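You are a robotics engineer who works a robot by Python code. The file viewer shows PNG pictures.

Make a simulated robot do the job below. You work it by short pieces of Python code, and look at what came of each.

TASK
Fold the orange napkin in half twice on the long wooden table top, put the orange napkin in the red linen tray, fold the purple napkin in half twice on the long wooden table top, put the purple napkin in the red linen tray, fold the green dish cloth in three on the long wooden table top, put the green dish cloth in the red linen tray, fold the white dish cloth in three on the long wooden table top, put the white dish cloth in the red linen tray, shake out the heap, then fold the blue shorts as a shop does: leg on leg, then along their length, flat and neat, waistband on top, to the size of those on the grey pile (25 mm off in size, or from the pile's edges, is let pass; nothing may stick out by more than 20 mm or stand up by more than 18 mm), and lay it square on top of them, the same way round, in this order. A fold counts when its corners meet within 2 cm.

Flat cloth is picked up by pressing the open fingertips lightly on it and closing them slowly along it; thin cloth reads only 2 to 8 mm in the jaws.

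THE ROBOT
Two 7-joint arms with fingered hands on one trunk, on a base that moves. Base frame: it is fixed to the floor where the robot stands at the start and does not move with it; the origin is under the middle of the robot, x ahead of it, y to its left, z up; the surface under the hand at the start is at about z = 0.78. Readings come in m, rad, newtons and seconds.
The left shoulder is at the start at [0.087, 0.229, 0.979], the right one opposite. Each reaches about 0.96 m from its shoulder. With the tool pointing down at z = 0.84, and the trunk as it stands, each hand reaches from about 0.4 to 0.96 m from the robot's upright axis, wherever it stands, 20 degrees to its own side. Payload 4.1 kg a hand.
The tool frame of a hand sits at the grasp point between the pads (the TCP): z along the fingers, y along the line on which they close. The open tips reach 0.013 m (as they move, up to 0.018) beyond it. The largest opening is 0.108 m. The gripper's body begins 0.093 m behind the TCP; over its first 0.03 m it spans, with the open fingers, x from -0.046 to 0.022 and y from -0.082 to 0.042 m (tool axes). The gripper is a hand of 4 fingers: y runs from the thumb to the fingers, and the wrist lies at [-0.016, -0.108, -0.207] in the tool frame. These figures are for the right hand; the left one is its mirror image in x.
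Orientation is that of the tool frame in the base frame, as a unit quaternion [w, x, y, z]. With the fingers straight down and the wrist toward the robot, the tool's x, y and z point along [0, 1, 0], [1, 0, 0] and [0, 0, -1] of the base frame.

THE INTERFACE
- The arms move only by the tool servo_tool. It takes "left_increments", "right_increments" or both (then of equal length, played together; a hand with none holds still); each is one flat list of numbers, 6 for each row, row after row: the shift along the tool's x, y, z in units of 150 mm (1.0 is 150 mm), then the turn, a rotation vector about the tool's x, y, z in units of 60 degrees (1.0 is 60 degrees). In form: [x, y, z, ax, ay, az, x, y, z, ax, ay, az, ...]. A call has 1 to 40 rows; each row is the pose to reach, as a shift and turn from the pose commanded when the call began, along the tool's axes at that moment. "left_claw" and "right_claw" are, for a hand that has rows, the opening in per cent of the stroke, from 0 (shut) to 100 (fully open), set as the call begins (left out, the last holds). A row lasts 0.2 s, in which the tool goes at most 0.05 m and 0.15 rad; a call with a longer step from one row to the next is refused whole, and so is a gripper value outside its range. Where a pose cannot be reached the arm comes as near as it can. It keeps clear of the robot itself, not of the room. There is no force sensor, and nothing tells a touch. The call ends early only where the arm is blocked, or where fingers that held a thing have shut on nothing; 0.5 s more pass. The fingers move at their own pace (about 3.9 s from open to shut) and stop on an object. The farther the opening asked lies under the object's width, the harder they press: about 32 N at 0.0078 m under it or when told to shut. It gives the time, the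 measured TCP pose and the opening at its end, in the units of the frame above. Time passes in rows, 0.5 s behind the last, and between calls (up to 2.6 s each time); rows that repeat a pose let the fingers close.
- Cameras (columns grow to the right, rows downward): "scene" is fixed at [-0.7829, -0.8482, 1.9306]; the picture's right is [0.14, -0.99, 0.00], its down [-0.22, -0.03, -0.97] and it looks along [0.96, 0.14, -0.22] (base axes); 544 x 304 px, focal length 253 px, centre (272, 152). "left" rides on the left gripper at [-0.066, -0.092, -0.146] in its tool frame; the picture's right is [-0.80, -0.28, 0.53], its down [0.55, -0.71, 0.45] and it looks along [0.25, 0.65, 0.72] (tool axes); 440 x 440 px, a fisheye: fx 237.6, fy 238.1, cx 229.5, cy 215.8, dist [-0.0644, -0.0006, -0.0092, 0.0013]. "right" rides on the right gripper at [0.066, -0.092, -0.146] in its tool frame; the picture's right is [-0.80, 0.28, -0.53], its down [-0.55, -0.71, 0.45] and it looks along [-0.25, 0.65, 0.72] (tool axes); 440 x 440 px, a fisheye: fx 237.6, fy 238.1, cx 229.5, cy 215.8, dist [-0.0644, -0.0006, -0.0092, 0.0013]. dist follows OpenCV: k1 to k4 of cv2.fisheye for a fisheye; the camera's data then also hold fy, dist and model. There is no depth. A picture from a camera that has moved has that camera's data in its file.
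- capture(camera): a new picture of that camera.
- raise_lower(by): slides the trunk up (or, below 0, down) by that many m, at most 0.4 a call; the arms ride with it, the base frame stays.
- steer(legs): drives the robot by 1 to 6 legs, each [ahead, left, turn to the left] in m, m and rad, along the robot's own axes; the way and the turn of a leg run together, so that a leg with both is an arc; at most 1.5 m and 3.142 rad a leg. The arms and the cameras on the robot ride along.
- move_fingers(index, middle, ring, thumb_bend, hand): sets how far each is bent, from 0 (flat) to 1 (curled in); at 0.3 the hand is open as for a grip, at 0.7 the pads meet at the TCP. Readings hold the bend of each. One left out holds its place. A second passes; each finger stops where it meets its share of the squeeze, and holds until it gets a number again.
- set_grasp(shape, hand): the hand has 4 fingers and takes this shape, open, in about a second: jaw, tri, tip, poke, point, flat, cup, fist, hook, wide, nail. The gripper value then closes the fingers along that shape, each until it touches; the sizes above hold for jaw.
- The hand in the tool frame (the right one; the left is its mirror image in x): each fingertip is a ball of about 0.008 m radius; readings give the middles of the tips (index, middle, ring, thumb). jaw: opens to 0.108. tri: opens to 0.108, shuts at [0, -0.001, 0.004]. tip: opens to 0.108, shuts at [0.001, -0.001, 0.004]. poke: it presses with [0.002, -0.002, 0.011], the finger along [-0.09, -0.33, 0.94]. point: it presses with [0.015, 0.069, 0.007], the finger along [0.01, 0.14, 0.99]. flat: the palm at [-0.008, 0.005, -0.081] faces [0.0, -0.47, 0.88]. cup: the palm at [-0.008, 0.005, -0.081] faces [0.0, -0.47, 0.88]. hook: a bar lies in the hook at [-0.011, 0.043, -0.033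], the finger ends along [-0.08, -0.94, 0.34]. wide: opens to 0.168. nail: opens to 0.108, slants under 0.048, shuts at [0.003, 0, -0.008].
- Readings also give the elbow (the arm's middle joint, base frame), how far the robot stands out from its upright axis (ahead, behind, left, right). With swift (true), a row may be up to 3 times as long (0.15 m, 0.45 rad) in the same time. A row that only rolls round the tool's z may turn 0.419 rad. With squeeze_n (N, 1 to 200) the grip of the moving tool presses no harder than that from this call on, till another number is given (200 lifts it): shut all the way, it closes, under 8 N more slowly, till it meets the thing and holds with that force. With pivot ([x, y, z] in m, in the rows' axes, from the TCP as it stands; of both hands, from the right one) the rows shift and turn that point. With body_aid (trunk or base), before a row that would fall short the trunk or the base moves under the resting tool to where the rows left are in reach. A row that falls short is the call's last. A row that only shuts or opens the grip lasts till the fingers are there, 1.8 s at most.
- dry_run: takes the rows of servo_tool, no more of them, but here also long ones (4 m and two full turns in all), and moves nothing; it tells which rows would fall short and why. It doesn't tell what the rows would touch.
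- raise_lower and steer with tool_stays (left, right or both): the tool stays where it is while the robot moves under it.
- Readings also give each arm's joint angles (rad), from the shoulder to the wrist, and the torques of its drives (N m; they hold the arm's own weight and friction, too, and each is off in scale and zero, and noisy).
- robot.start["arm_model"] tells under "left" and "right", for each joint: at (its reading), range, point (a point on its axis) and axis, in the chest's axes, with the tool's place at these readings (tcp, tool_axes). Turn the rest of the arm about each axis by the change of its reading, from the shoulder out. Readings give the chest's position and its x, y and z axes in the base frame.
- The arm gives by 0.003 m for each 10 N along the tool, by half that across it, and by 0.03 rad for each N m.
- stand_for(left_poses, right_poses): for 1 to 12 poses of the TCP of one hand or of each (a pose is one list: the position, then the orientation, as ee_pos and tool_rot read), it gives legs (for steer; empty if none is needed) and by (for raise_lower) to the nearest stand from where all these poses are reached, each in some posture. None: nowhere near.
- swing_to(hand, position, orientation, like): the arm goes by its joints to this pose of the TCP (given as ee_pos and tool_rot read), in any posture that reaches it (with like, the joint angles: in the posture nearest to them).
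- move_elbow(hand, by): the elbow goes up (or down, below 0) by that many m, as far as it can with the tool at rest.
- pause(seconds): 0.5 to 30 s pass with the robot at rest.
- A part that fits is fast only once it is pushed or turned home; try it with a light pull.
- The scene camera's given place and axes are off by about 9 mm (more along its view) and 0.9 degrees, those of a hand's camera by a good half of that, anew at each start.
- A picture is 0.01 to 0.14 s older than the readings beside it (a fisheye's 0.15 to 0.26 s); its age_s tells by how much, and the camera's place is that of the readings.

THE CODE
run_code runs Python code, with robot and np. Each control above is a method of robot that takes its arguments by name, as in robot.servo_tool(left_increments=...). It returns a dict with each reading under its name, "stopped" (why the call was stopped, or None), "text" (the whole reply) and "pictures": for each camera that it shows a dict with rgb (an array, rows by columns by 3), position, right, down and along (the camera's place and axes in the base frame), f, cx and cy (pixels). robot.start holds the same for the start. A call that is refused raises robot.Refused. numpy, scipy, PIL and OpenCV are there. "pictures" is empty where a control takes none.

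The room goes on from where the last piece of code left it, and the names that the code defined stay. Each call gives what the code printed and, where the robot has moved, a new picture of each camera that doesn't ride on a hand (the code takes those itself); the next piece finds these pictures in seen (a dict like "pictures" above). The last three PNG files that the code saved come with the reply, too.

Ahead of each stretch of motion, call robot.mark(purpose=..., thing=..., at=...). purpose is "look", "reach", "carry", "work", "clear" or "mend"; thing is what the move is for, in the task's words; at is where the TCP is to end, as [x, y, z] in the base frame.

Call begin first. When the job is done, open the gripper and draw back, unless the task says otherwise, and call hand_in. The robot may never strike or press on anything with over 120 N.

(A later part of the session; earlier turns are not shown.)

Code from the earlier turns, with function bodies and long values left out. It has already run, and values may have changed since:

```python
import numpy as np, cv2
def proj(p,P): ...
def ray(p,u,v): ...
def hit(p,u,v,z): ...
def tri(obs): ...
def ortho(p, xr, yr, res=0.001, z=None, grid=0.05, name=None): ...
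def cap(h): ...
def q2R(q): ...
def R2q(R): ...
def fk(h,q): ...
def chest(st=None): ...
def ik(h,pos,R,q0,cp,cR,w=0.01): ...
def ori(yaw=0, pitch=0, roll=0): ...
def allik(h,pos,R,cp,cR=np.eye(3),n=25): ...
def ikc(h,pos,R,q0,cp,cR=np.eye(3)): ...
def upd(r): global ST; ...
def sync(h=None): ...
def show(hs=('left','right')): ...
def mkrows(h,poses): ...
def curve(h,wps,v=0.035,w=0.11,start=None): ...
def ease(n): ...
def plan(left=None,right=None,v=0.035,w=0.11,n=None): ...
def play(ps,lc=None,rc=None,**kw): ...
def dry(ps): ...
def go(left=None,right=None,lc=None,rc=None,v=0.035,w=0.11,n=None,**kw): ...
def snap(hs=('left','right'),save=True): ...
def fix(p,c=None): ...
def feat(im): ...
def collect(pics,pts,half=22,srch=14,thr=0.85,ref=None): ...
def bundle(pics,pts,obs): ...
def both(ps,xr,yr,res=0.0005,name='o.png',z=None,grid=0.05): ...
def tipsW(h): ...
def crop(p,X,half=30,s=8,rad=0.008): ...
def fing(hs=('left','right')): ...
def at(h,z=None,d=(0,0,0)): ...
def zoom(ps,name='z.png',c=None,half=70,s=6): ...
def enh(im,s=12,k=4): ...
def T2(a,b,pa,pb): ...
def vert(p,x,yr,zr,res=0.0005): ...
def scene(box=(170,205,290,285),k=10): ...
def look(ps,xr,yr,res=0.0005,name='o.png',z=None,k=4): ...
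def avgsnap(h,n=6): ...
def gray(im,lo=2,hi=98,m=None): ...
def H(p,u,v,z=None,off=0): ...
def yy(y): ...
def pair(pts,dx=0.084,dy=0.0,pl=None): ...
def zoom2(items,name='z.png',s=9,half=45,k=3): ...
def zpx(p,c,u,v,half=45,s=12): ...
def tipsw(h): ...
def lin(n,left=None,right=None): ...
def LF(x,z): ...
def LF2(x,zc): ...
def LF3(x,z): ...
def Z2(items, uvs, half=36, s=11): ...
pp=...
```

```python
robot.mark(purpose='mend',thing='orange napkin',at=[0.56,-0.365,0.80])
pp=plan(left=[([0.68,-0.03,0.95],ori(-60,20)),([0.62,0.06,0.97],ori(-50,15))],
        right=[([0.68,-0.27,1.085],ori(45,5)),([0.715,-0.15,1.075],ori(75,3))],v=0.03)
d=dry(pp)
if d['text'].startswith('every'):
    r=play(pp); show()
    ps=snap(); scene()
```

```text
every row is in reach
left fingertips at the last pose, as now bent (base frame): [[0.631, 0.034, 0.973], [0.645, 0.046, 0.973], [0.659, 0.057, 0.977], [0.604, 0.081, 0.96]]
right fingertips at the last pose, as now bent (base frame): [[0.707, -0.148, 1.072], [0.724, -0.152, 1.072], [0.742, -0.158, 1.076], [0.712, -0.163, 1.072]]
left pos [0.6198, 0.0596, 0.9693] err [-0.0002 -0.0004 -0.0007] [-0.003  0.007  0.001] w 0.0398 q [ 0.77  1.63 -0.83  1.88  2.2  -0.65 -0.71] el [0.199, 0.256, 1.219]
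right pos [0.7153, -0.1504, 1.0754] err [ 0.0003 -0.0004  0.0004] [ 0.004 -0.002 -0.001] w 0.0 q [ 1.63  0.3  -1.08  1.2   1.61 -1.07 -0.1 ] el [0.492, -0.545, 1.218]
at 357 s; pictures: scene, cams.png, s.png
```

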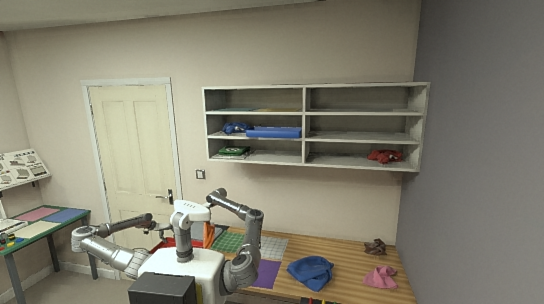

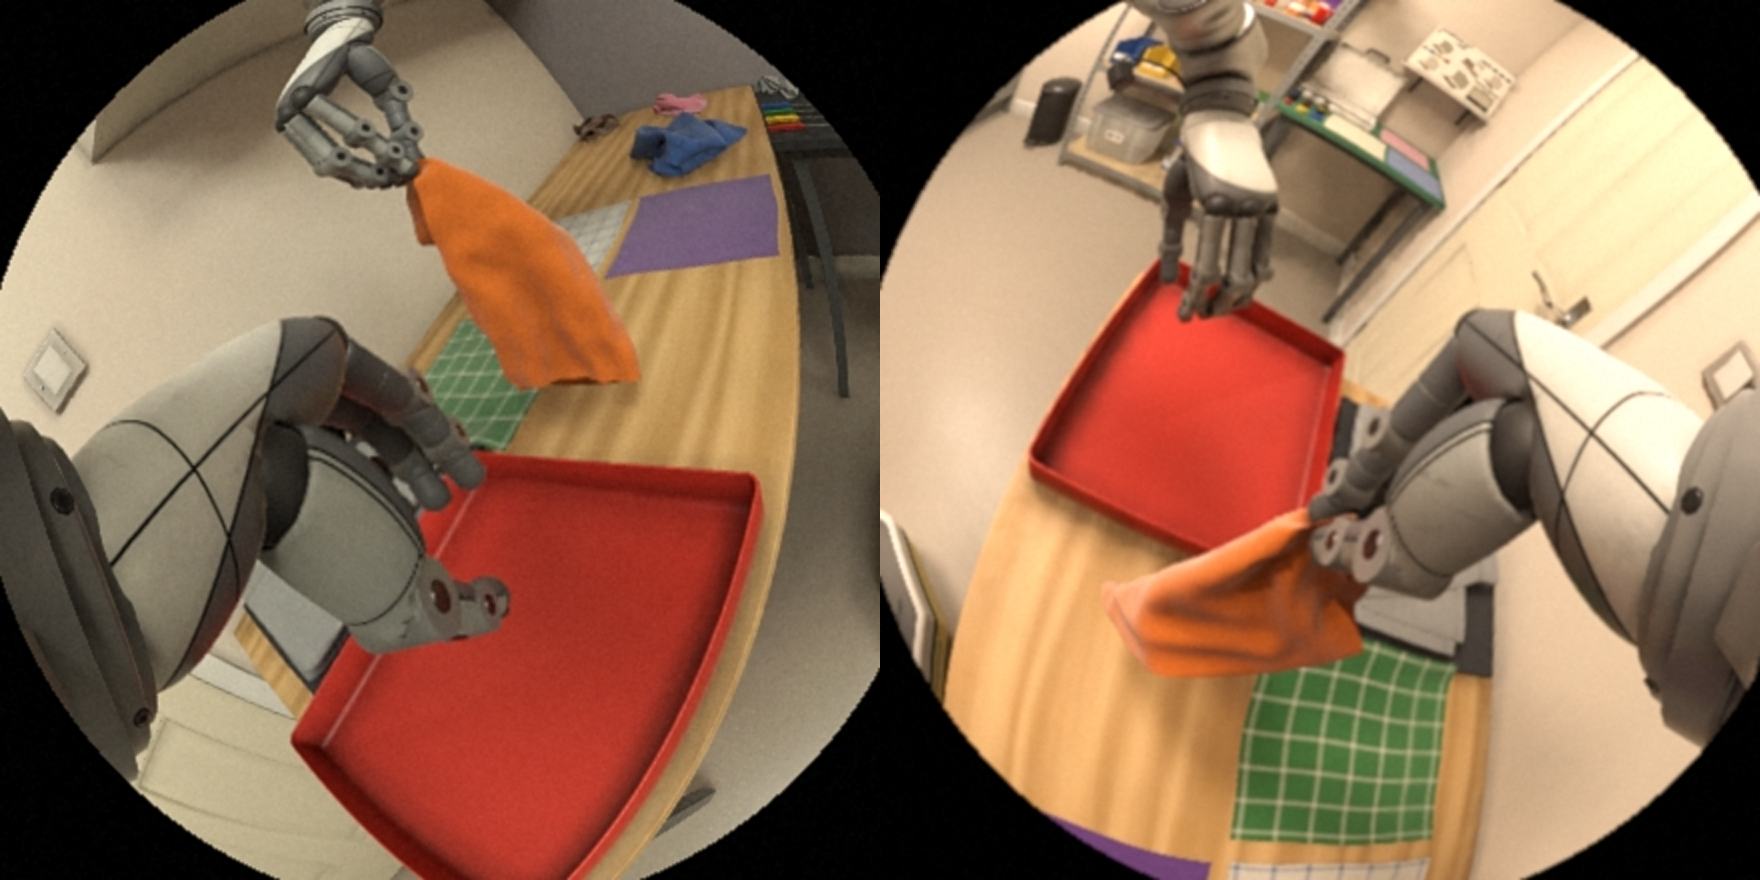

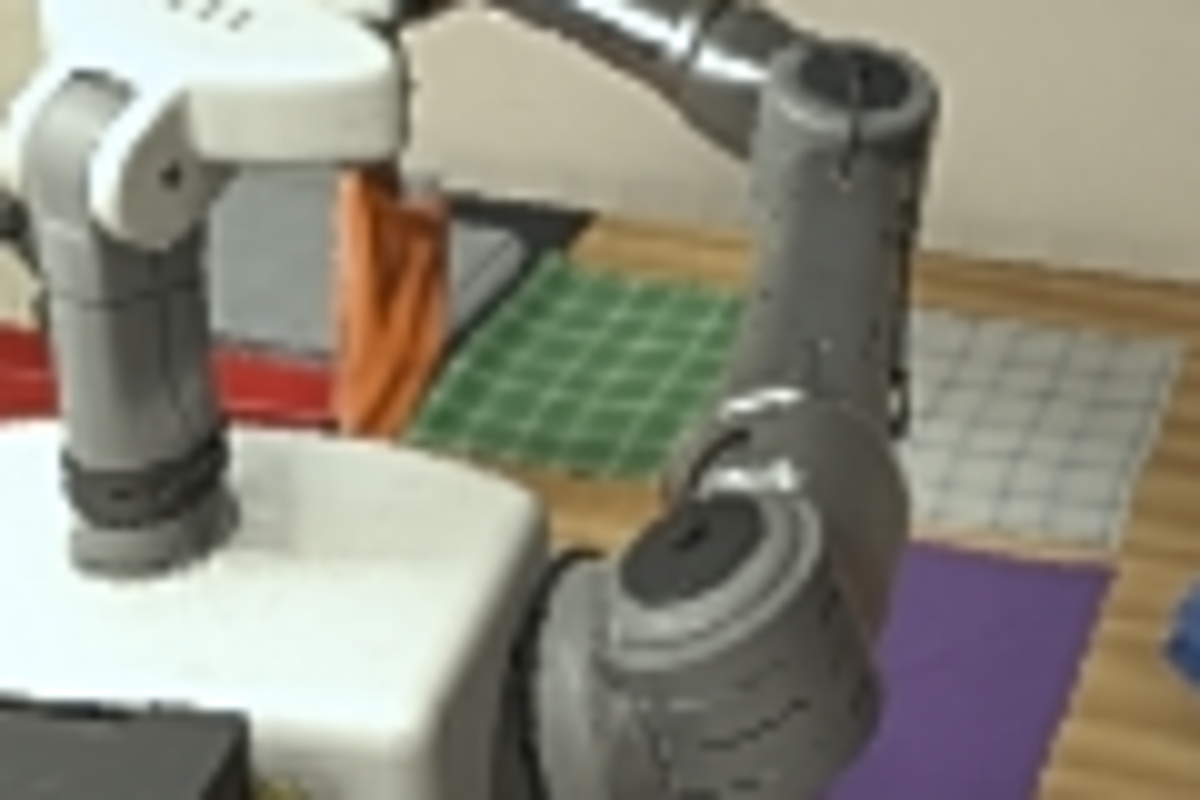

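```python
T2(ps[0],ps[1],(638,380),(1102,607))
T2(ps[0],ps[1],(424,243),(1362,650))
for z in (0.80,0.82,0.84,0.86): H(ps[0],520,387,z=z)
for p in ps: print(np.round(fix(p)['position'],3))
```

```text
[ 0.649 -0.162  0.823] 0.0045
[ 0.781 -0.187  1.   ] 0.002
[ 0.815  -0.1959  0.8   ]
[ 0.7927 -0.1747  0.82  ]
[ 0.7704 -0.1534  0.84  ]
[ 0.7481 -0.1322  0.86  ]
[0.491 0.112 1.09 ]
[ 0.623 -0.236  1.221]
at 357 s; pictures: none, as the robot has not moved
```

```python
robot.mark(purpose='mend',thing='orange napkin',at=[0.725,-0.362,0.803])
pp=plan(left=[([0.64,-0.02,0.93],ori(-30,8)),([0.66,-0.08,0.90],ori(-15,3))],
        right=[([0.69,-0.13,1.045],ori(75,2)),([0.685,-0.20,0.98],ori(68,2)),([0.685,-0.29,0.895],ori(38,2)),([0.70,-0.345,0.84],ori(10,5)),([0.728,-0.362,0.812],ori(2,12))],v=0.028)
d=dry(pp)
if d['text'].startswith('every'):
    r=play(pp); show()
    ps=snap(); look(ps,(0.52,0.80),(-0.43,-0.09),res=0.0004,z=0.784)
```

```text
every row is in reach
left fingertips at the last pose, as now bent (base frame): [[0.684, -0.095, 0.897], [0.689, -0.077, 0.897], [0.694, -0.06, 0.901], [0.634, -0.071, 0.895]]
right fingertips at the last pose, as now bent (base frame): [[0.729, -0.354, 0.808], [0.73, -0.37, 0.809], [0.729, -0.39, 0.812], [0.716, -0.362, 0.807]]
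left pos [0.6598, -0.0804, 0.9002] err [-0.0002 -0.0004  0.0002] [-0.004  0.007  0.005] w 0.0398 q [ 0.88  1.24 -1.08  2.11  0.76 -0.98  1.01] el [0.307, 0.209, 1.125]
right pos [0.7274, -0.3622, 0.8121] err [-0.0006 -0.0002  0.0001] [0.005 0.003 0.003] w 0.0 q [ 1.    0.51 -1.32  1.67  0.22 -1.28  1.51] el [0.433, -0.694, 1.005]
at 361 s; pictures: scene, cams.png, o.png
```

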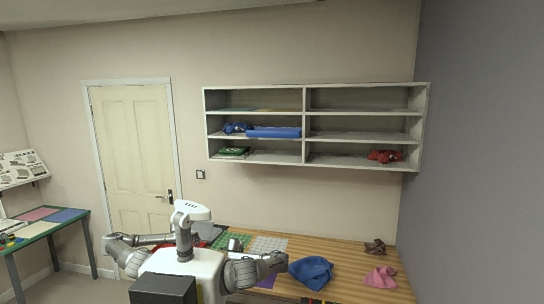

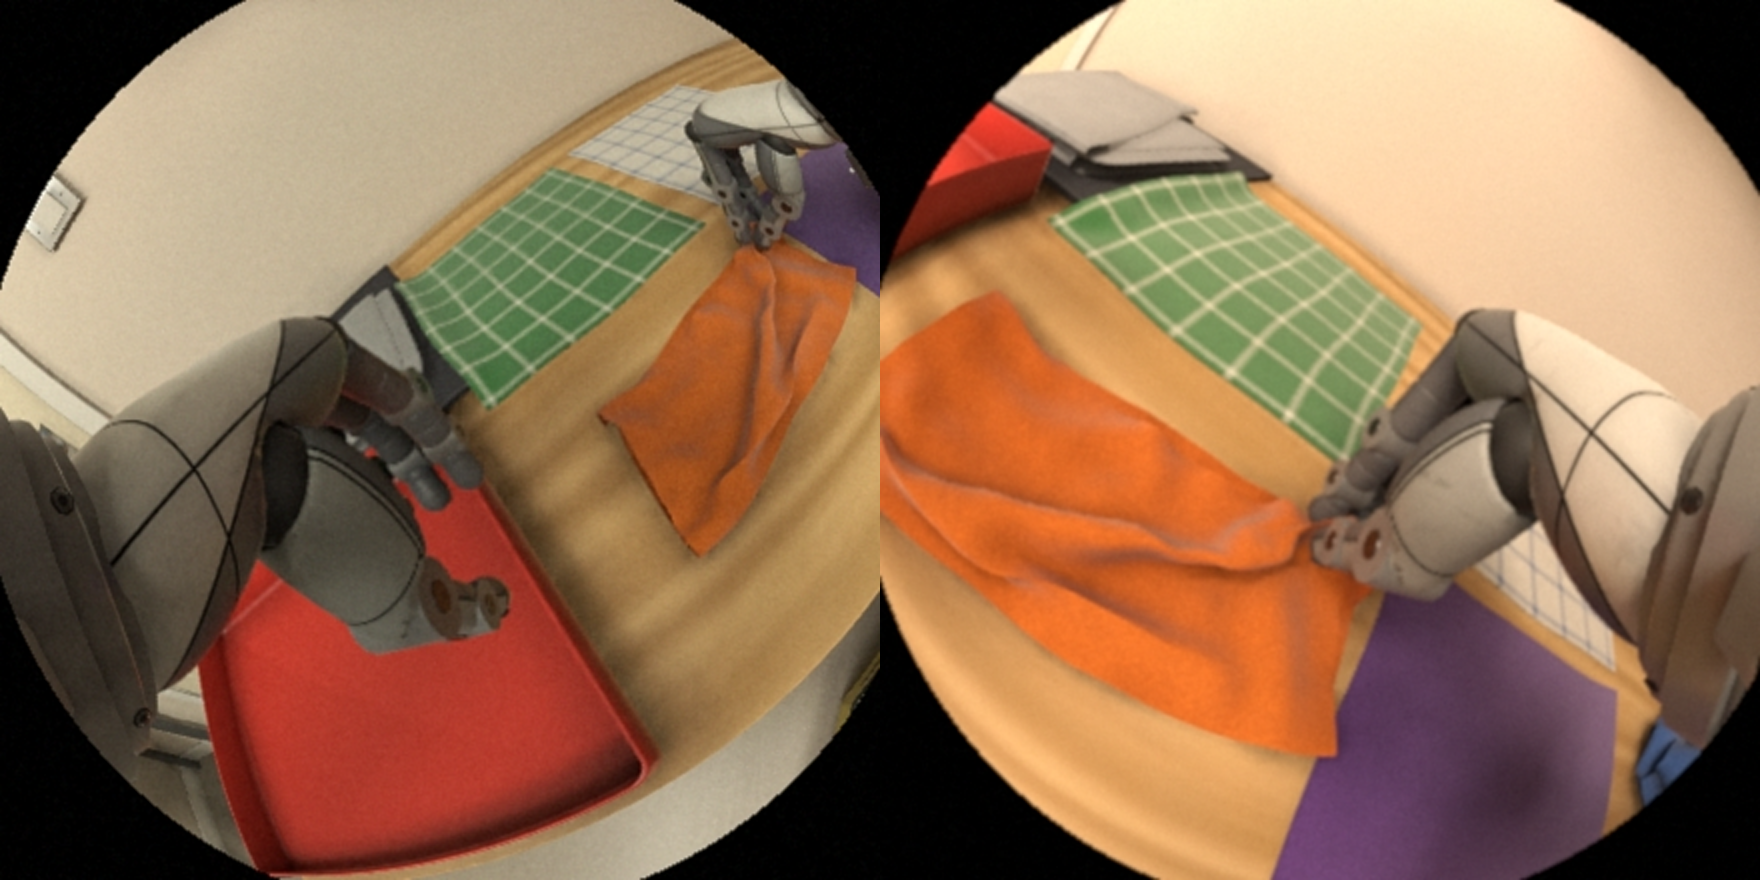

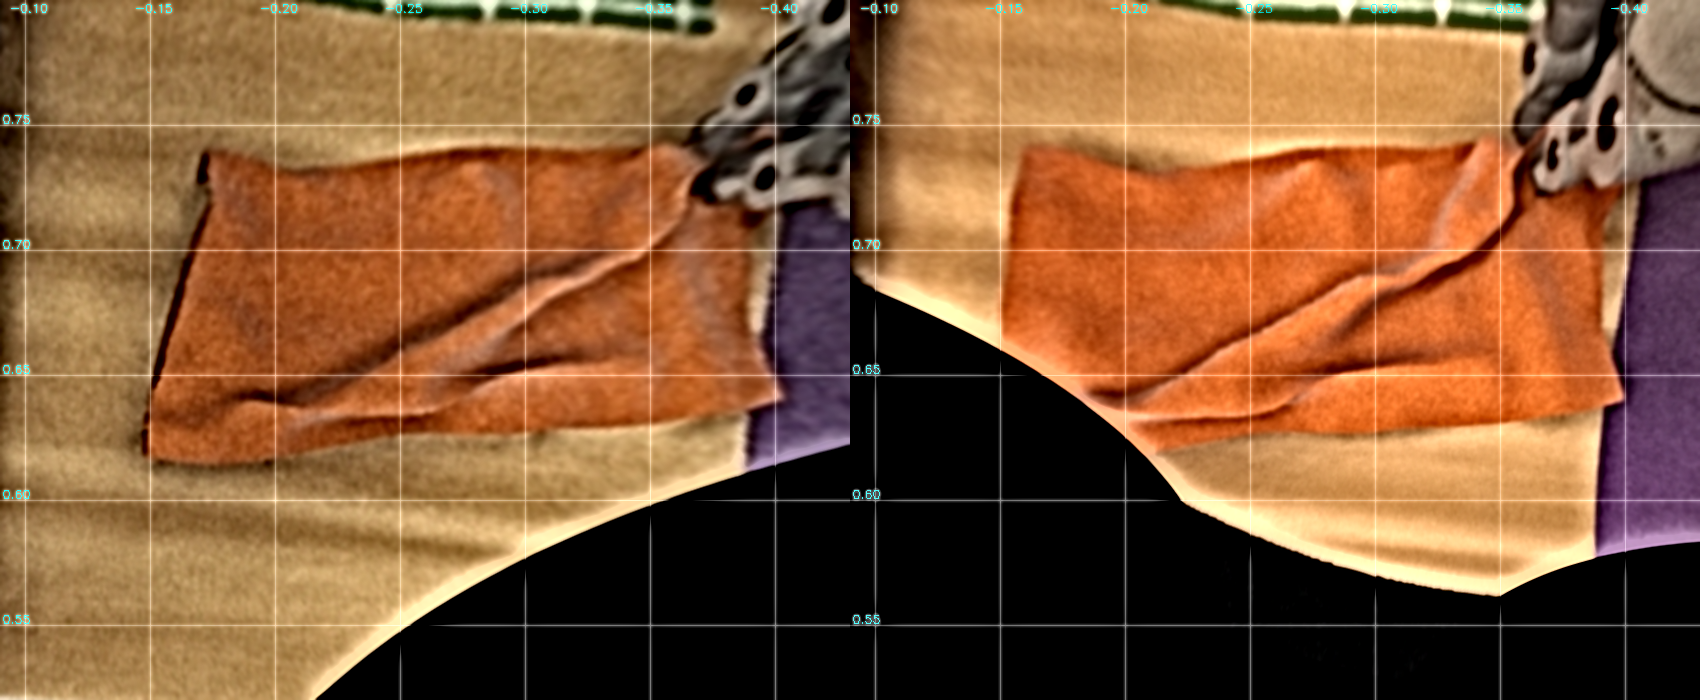

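```python
r=go(right=[([0.737,-0.360,0.806],ori(2,25)),([0.737,-0.360,0.799],ori(2,32))],v=0.012,w=0.1); show(['right']); print(np.round(tipsw('right'),4))
r=go(right=[([0.733,-0.360,0.806],ori(2,22)),([0.722,-0.360,0.825],ori(0,3))],left=[([0.69,-0.13,0.87],ori(-40,2)),([0.70,-0.19,0.86],ori(-50,2))],rc=45,n=8); show()
ps=snap(); pa=avgsnap('left'); pb=avgsnap('right'); look([pa,pb],(0.56,0.80),(-0.43,-0.12),res=0.00036,z=0.784)
zoom2([(pa,(0.73,-0.36,0.79)),(pb,(0.73,-0.36,0.79))],half=36,s=11)
```

```text
right pos [0.7359, -0.3596, 0.8004] err [-0.0011  0.0004  0.0014] [ 0.005 -0.002 -0.006] w 0.0 q [ 0.89  0.48 -1.4   1.58 -0.3  -1.22  1.74] el [0.407, -0.692, 0.964]
[[ 0.7377 -0.3513  0.7972]
 [ 0.7388 -0.3689  0.7974]
 [ 0.7368 -0.3884  0.8002]
 [ 0.7267 -0.3596  0.7907]]
left pos [0.7003, -0.1905, 0.8598] err [ 0.0003 -0.0005 -0.0002] [ 0.002  0.003 -0.   ] w 0.0398 q [ 1.08  1.01 -1.24  1.83  1.2  -0.74  0.25] el [0.387, 0.141, 1.118]
right pos [0.7222, -0.3596, 0.8251] err [0.0002 0.0004 0.0001] [ 0.003 -0.001 -0.003] w 0.0496 q [ 1.06  0.49 -1.25  1.66  0.44 -1.37  1.44] el [0.445, -0.681, 1.021]
at 366 s; pictures: scene, cams.png, o.png, z.png
```

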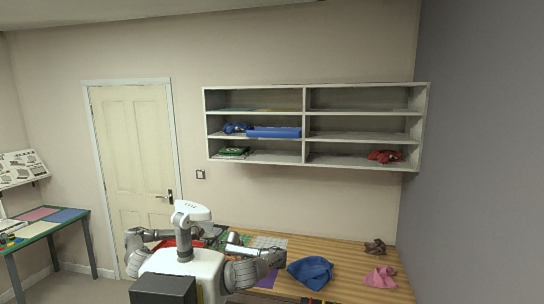

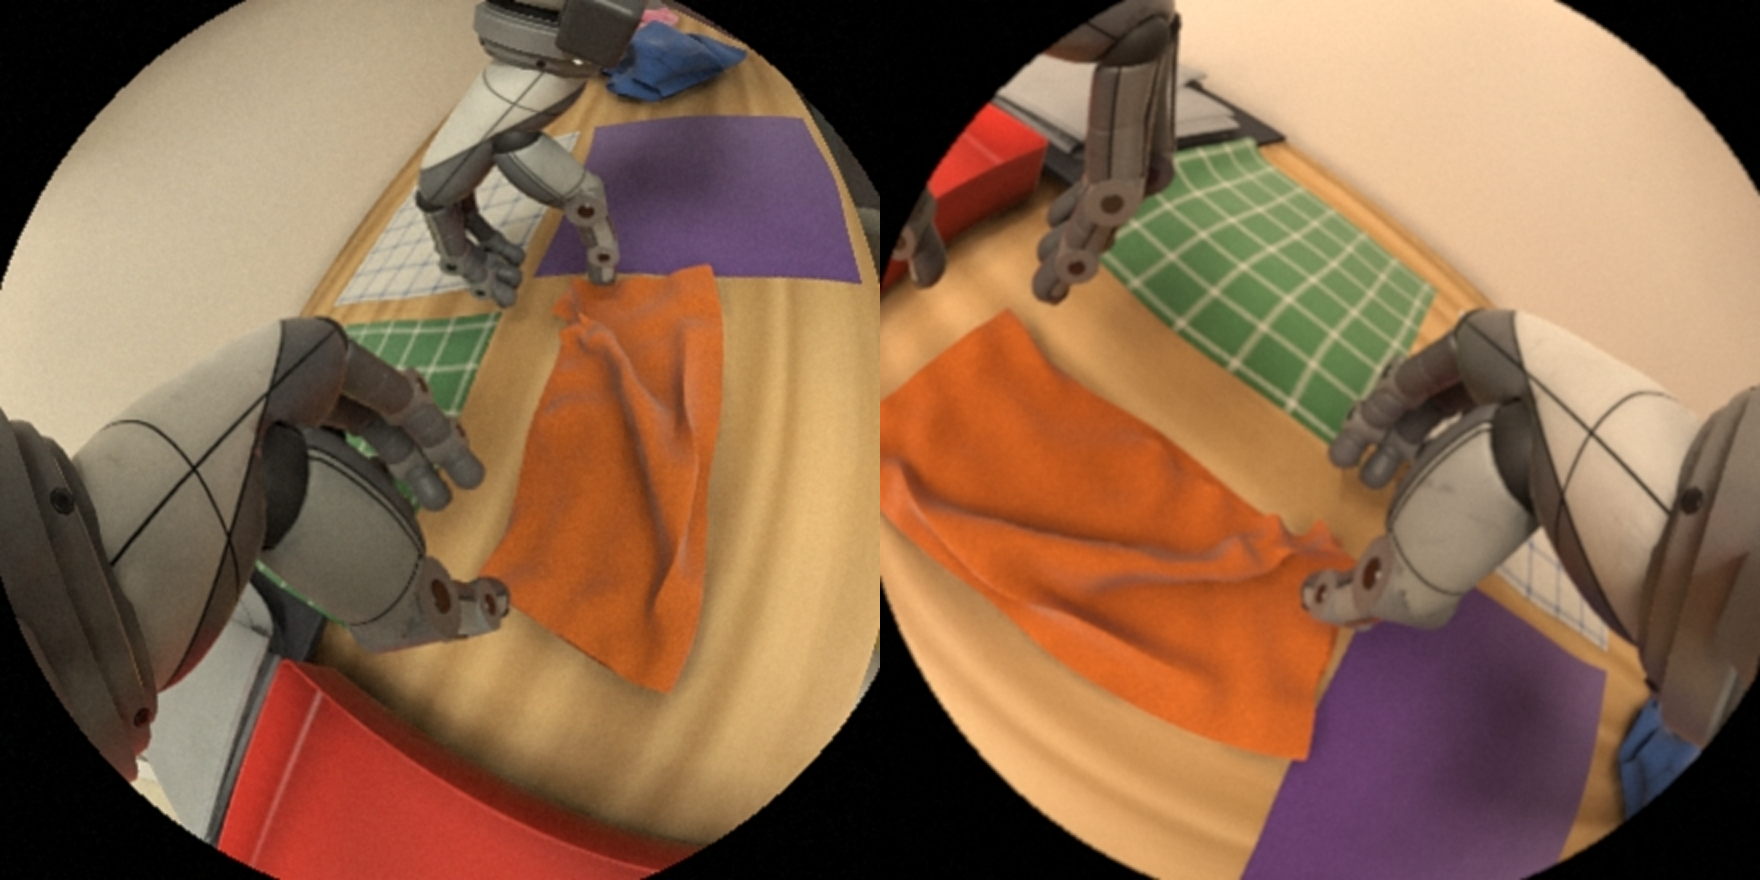

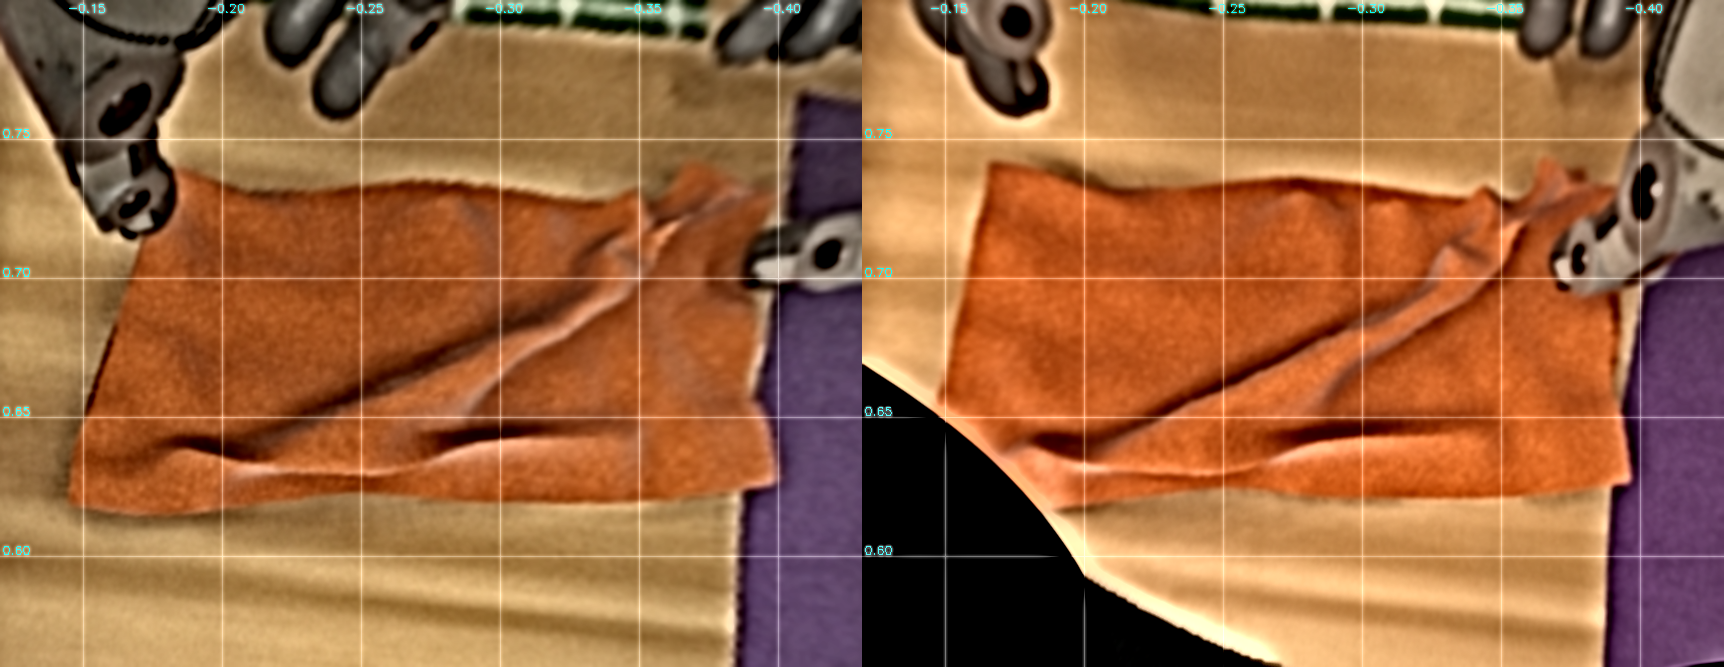

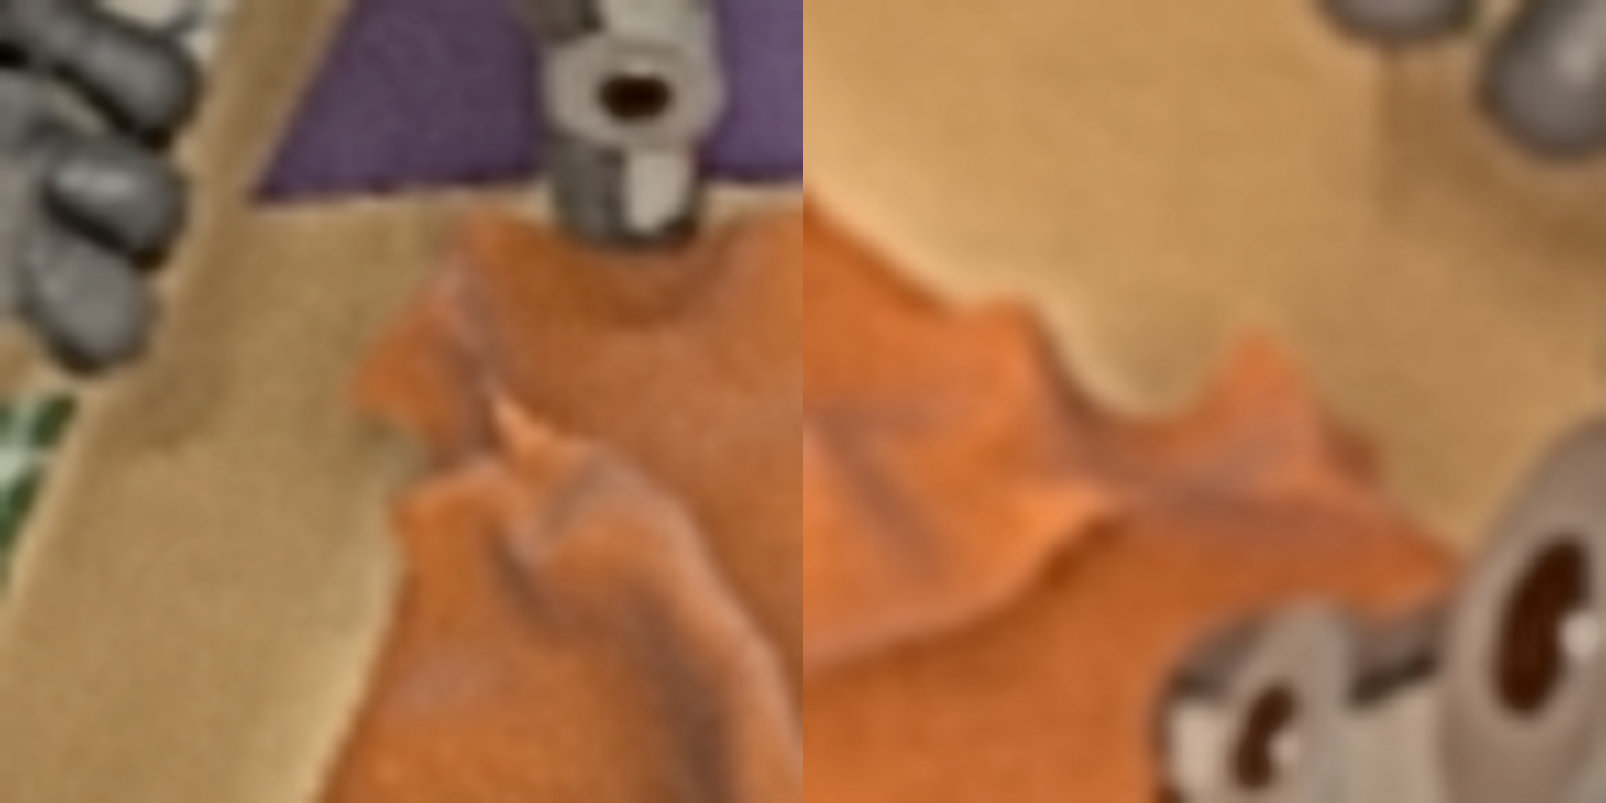

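```python
robot.mark(purpose='mend',thing='orange napkin',at=[0.775,-0.40,0.84])
pp=plan(right=[([0.745,-0.385,0.845],ori(45,15)),([0.785,-0.395,0.84],ori(88,42))],w=0.12)
d=dry(pp)
if d['text'].startswith('every'):
    r=play(pp,rc=30); show(['right'])
    ps=snap(); pa=avgsnap('left'); pb=avgsnap('right')
    it=[(pa,(0.725,-0.375,0.79)),(pb,(0.725,-0.385,0.785))]; zoom2(it,half=36,s=11)
```

```text
every row is in reach
right fingertips at the last pose, as now bent (base frame): [[0.777, -0.368, 0.859], [0.796, -0.369, 0.859], [0.814, -0.371, 0.863], [0.787, -0.417, 0.816]]
right pos [0.7874, -0.3948, 0.8393] err [ 0.0024  0.0002 -0.0007] [-0.006  0.006 -0.019] w 0.0337 q [ 1.23  0.33 -2.34  0.33  0.91  1.38  0.99] el [0.463, -0.619, 1.038]
at 369 s; pictures: scene, cams.png, z.png
```

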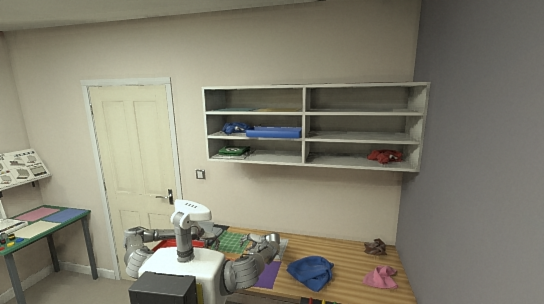

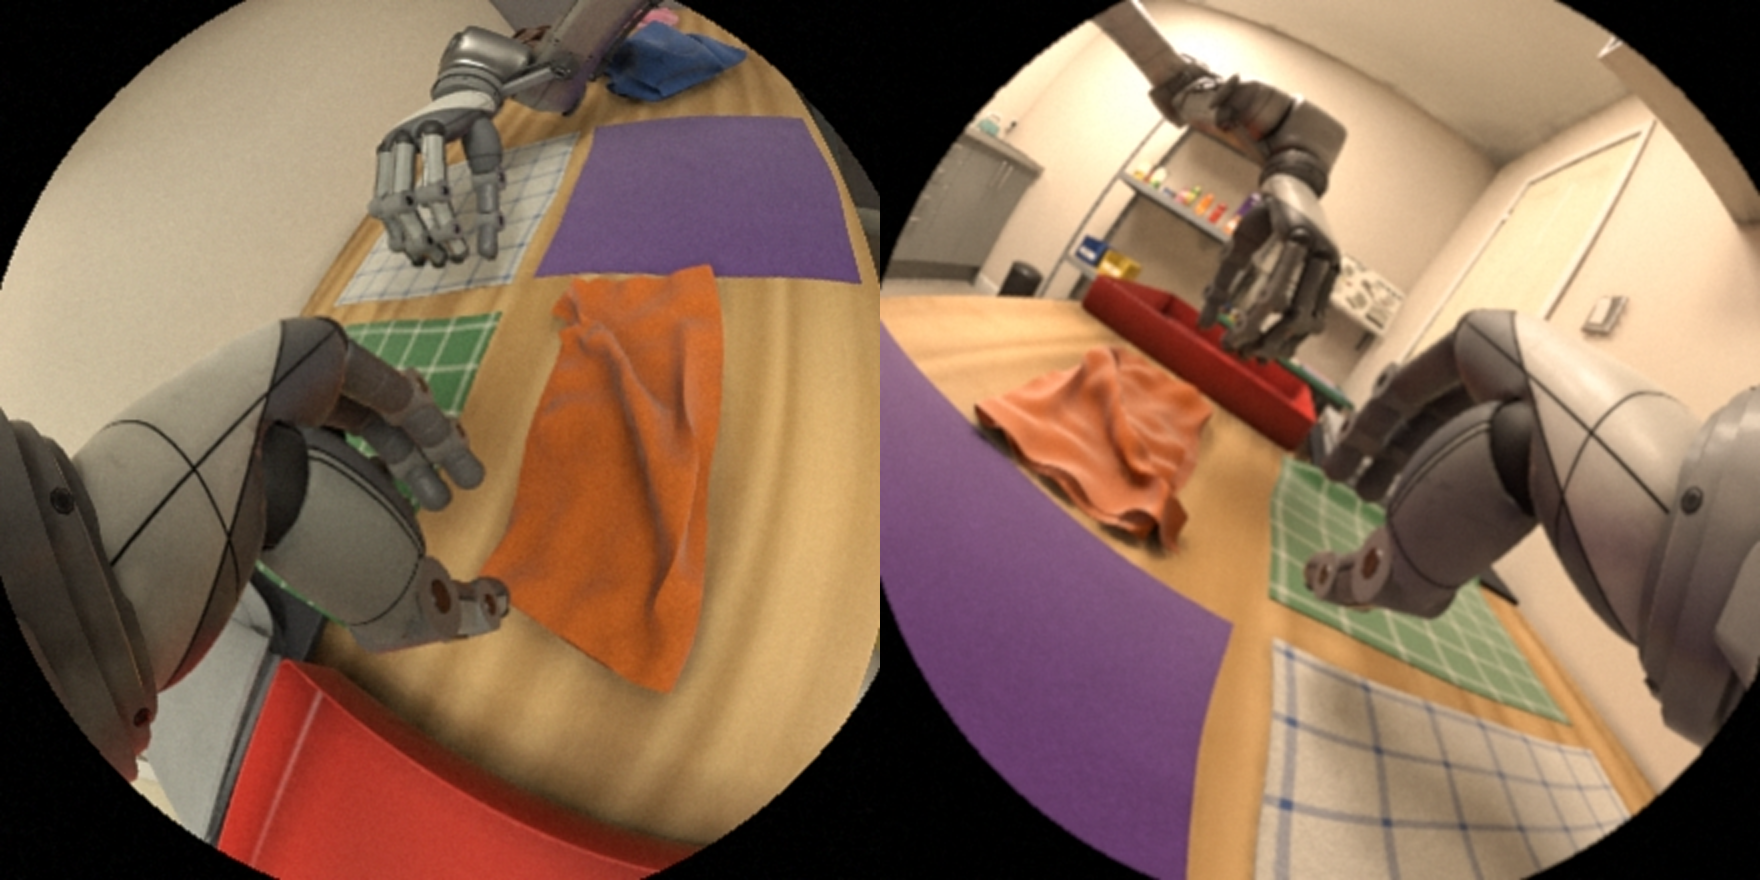

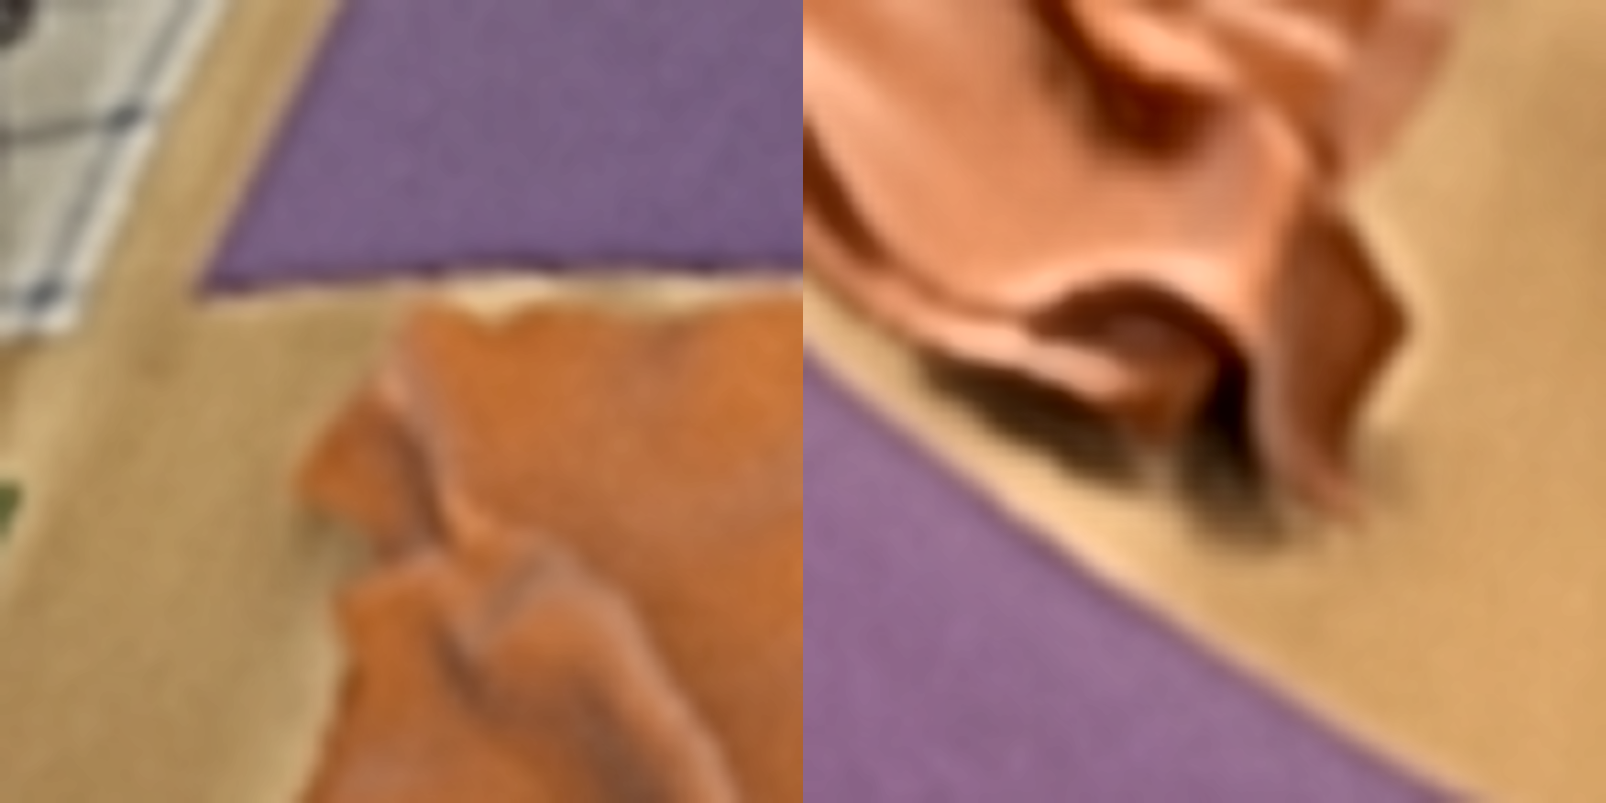

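```python
robot.mark(purpose='mend',thing='orange napkin',at=[0.686,-0.378,0.805])
pp=plan(right=[([0.76,-0.39,0.865],ori(70,25)),([0.72,-0.385,0.87],ori(35,8)),([0.686,-0.38,0.84],ori(0,0.8))],left=[([0.685,-0.165,0.85],ori(-20,1)),([0.679,-0.168,0.84],ori(-7,0.8))],w=0.11)
d=dry(pp)
if d['text'].startswith('every'):
    r=play(pp,lc=86,rc=78); show(); fing()
    ps=snap(); look(ps,(0.56,0.80),(-0.43,-0.12),res=0.00036,z=0.784)
    for h in ('left','right'): print(np.round(tipsw(h),4))
```

```text
every row is in reach
left fingertips at the last pose, as now bent (base frame): [[0.705, -0.179, 0.836], [0.707, -0.161, 0.836], [0.71, -0.144, 0.84], [0.652, -0.163, 0.837]]
right fingertips at the last pose, as now bent (base frame): [[0.709, -0.369, 0.837], [0.709, -0.388, 0.837], [0.708, -0.406, 0.841], [0.66, -0.379, 0.838]]
left pos [0.6787, -0.1686, 0.8399] err [-0.0003 -0.0006 -0.0001] [-0.007  0.006 -0.002] w 0.0942 q [ 0.9   0.94 -1.15  1.99  0.57 -1.19  1.22] el [0.367, 0.139, 1.054]
right pos [0.6854, -0.3777, 0.8407] err [-0.0006  0.0023  0.0007] [-0.007  0.001 -0.026] w 0.0853 q [ 1.44  0.65 -1.75  1.86  0.68 -1.2   1.86] el [0.477, -0.698, 1.167]
left w 0.0942 bend [0.36, 0.36, 0.36, 0.35] tips [[-0.0078, 0.0539, 0.0046], [0.0096, 0.0545, 0.004], [0.0278, 0.0538, 0.0003], [0.0065, -0.0541, 0.0024]] tq [20.79, 7.53, 9.26, 3.74, -1.49, 0.41, 0.11]
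right w 0.0853 bend [0.39, 0.39, 0.39, 0.38] tips [[0.0093, 0.0495, 0.0045], [-0.0094, 0.0505, 0.0036], [-0.0277, 0.05, 0.0008], [-0.0064, -0.0496, 0.003]] tq [28.83, 5.18, 9.88, 3.73, -2.02, -0.35, -0.01]
[[ 0.7312 -0.1831  0.8358]
 [ 0.734  -0.1659  0.8363]
 [ 0.7355 -0.1477  0.8399]
 [ 0.6258 -0.1555  0.837 ]]
[[ 0.7352 -0.3697  0.8368]
 [ 0.7357 -0.3884  0.8378]
 [ 0.7347 -0.4067  0.8407]
 [ 0.6357 -0.3829  0.8371]]
at 373 s; pictures: scene, cams.png, o.png
```

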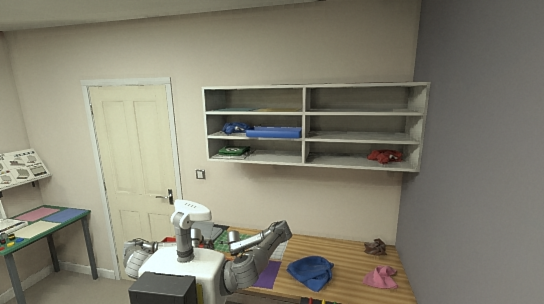

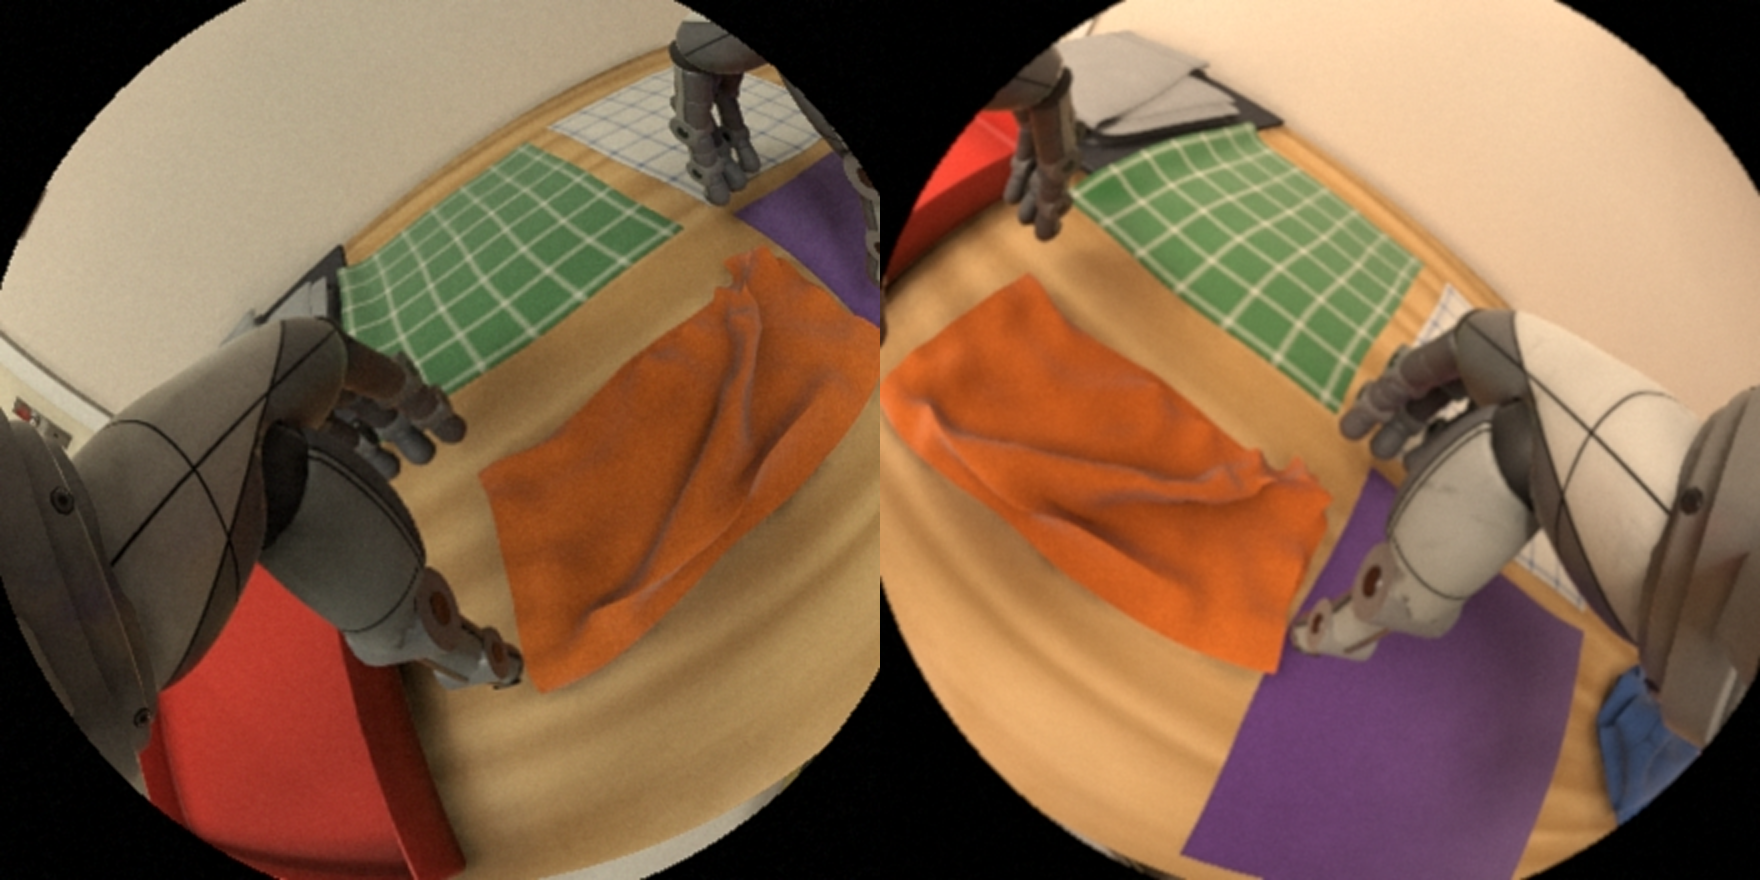

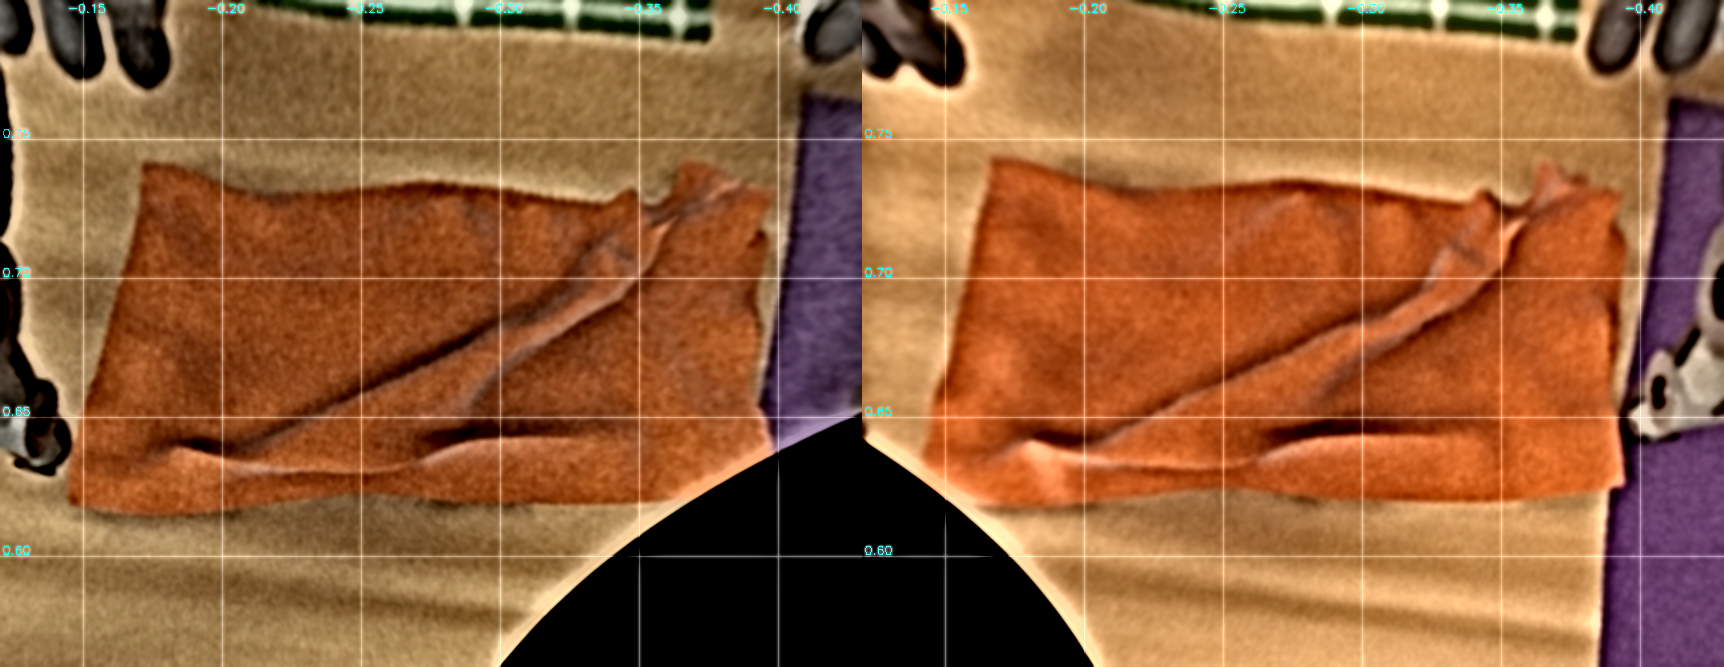

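```python
r=upd(robot.move_elbow(hand='right',by=-0.17)); show(['right'])
r=go(left=[([0.679,-0.175,0.7905],ori(-7,0.8))],right=[([0.684,-0.378,0.81],ori(0,0.8)),([0.681,-0.378,0.7895],ori(0,0.8))],v=0.02); show()
for h in ('left','right'): print(np.round(tipsw(h),4))
r=play(lin(7,left=([0.679,-0.145,0.7905],ori(3,0.8)),right=([0.690,-0.367,0.7895],ori(0,0.8))),rc=100,squeeze_n=200); show(); fing()
ps=snap(); look(ps,(0.56,0.80),(-0.43,-0.10),res=0.00038,z=0.784)
for h in ('left','right'): print(np.round(tipsw(h),4))
```

```text
right pos [0.6848, -0.3776, 0.841] err [-0.0012  0.0024  0.001 ] [-0.007  0.004 -0.02 ] w 0.0853 q [ 0.99  0.52 -1.16  1.81  0.45 -1.52  1.4 ] el [0.431, -0.699, 1.006]
left pos [0.6783, -0.1761, 0.7925] err [-0.0007 -0.0011  0.002 ] [0.002 0.004 0.003] w 0.0942 q [ 0.84  0.87 -1.18  1.9   0.48 -1.15  1.23] el [0.364, 0.124, 1.024]
right pos [0.6795, -0.3758, 0.793] err [-0.0015  0.0022  0.0035] [-0.008  0.003 -0.02 ] w 0.085 q [ 0.92  0.49 -1.2   1.74  0.37 -1.45  1.42] el [0.418, -0.694, 0.98]
[[ 0.7309 -0.1902  0.7884]
 [ 0.7336 -0.173   0.7891]
 [ 0.735  -0.1549  0.7928]
 [ 0.6254 -0.1632  0.7896]]
[[ 0.7292 -0.3675  0.789 ]
 [ 0.7298 -0.3862  0.7901]
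 [ 0.7289 -0.4045  0.793 ]
 [ 0.6303 -0.381   0.7893]]
left pos [0.6778, -0.1469, 0.7932] err [-0.0012 -0.0019  0.0027] [-0.002  0.01  -0.001] w 0.086 q [ 0.81  0.89 -1.16  1.91  0.45 -1.24  1.35] el [0.356, 0.132, 1.022]
right pos [0.6893, -0.3652, 0.7918] err [-0.0007  0.0018  0.0023] [-0.008 -0.003 -0.023] w 0.1054 q [ 0.94  0.46 -1.21  1.69  0.37 -1.44  1.41] el [0.422, -0.681, 0.981]
left w 0.086 bend [0.41, 0.38, 0.4, 0.38] tips [[-0.0088, 0.0461, 0.0051], [0.0103, 0.0513, 0.0033], [0.0285, 0.049, 0.0002], [0.0049, -0.0454, 0.0042]] tq [17.62, 8.14, 7.3, 2.59, -0.98, 0.12, 0.09]
right w 0.1054 bend [0.31, 0.3, 0.3, 0.31] tips [[0.0083, 0.0589, 0.005], [-0.0097, 0.0616, 0.0042], [-0.0273, 0.0626, 0.0012], [-0.0079, -0.0623, 0.0018]] tq [23.64, 1.48, 7.73, 8.32, -1.17, 0.19, -0.06]
[[ 0.7243 -0.1533  0.7883]
 [ 0.7285 -0.134   0.7901]
 [ 0.7253 -0.1159  0.7932]
 [ 0.6322 -0.1443  0.7888]]
[[ 0.7484 -0.3583  0.7877]
 [ 0.7507 -0.3763  0.7887]
 [ 0.7513 -0.3939  0.7919]
 [ 0.6269 -0.3717  0.789 ]]
at 378 s; pictures: scene, cams.png, o.png
```

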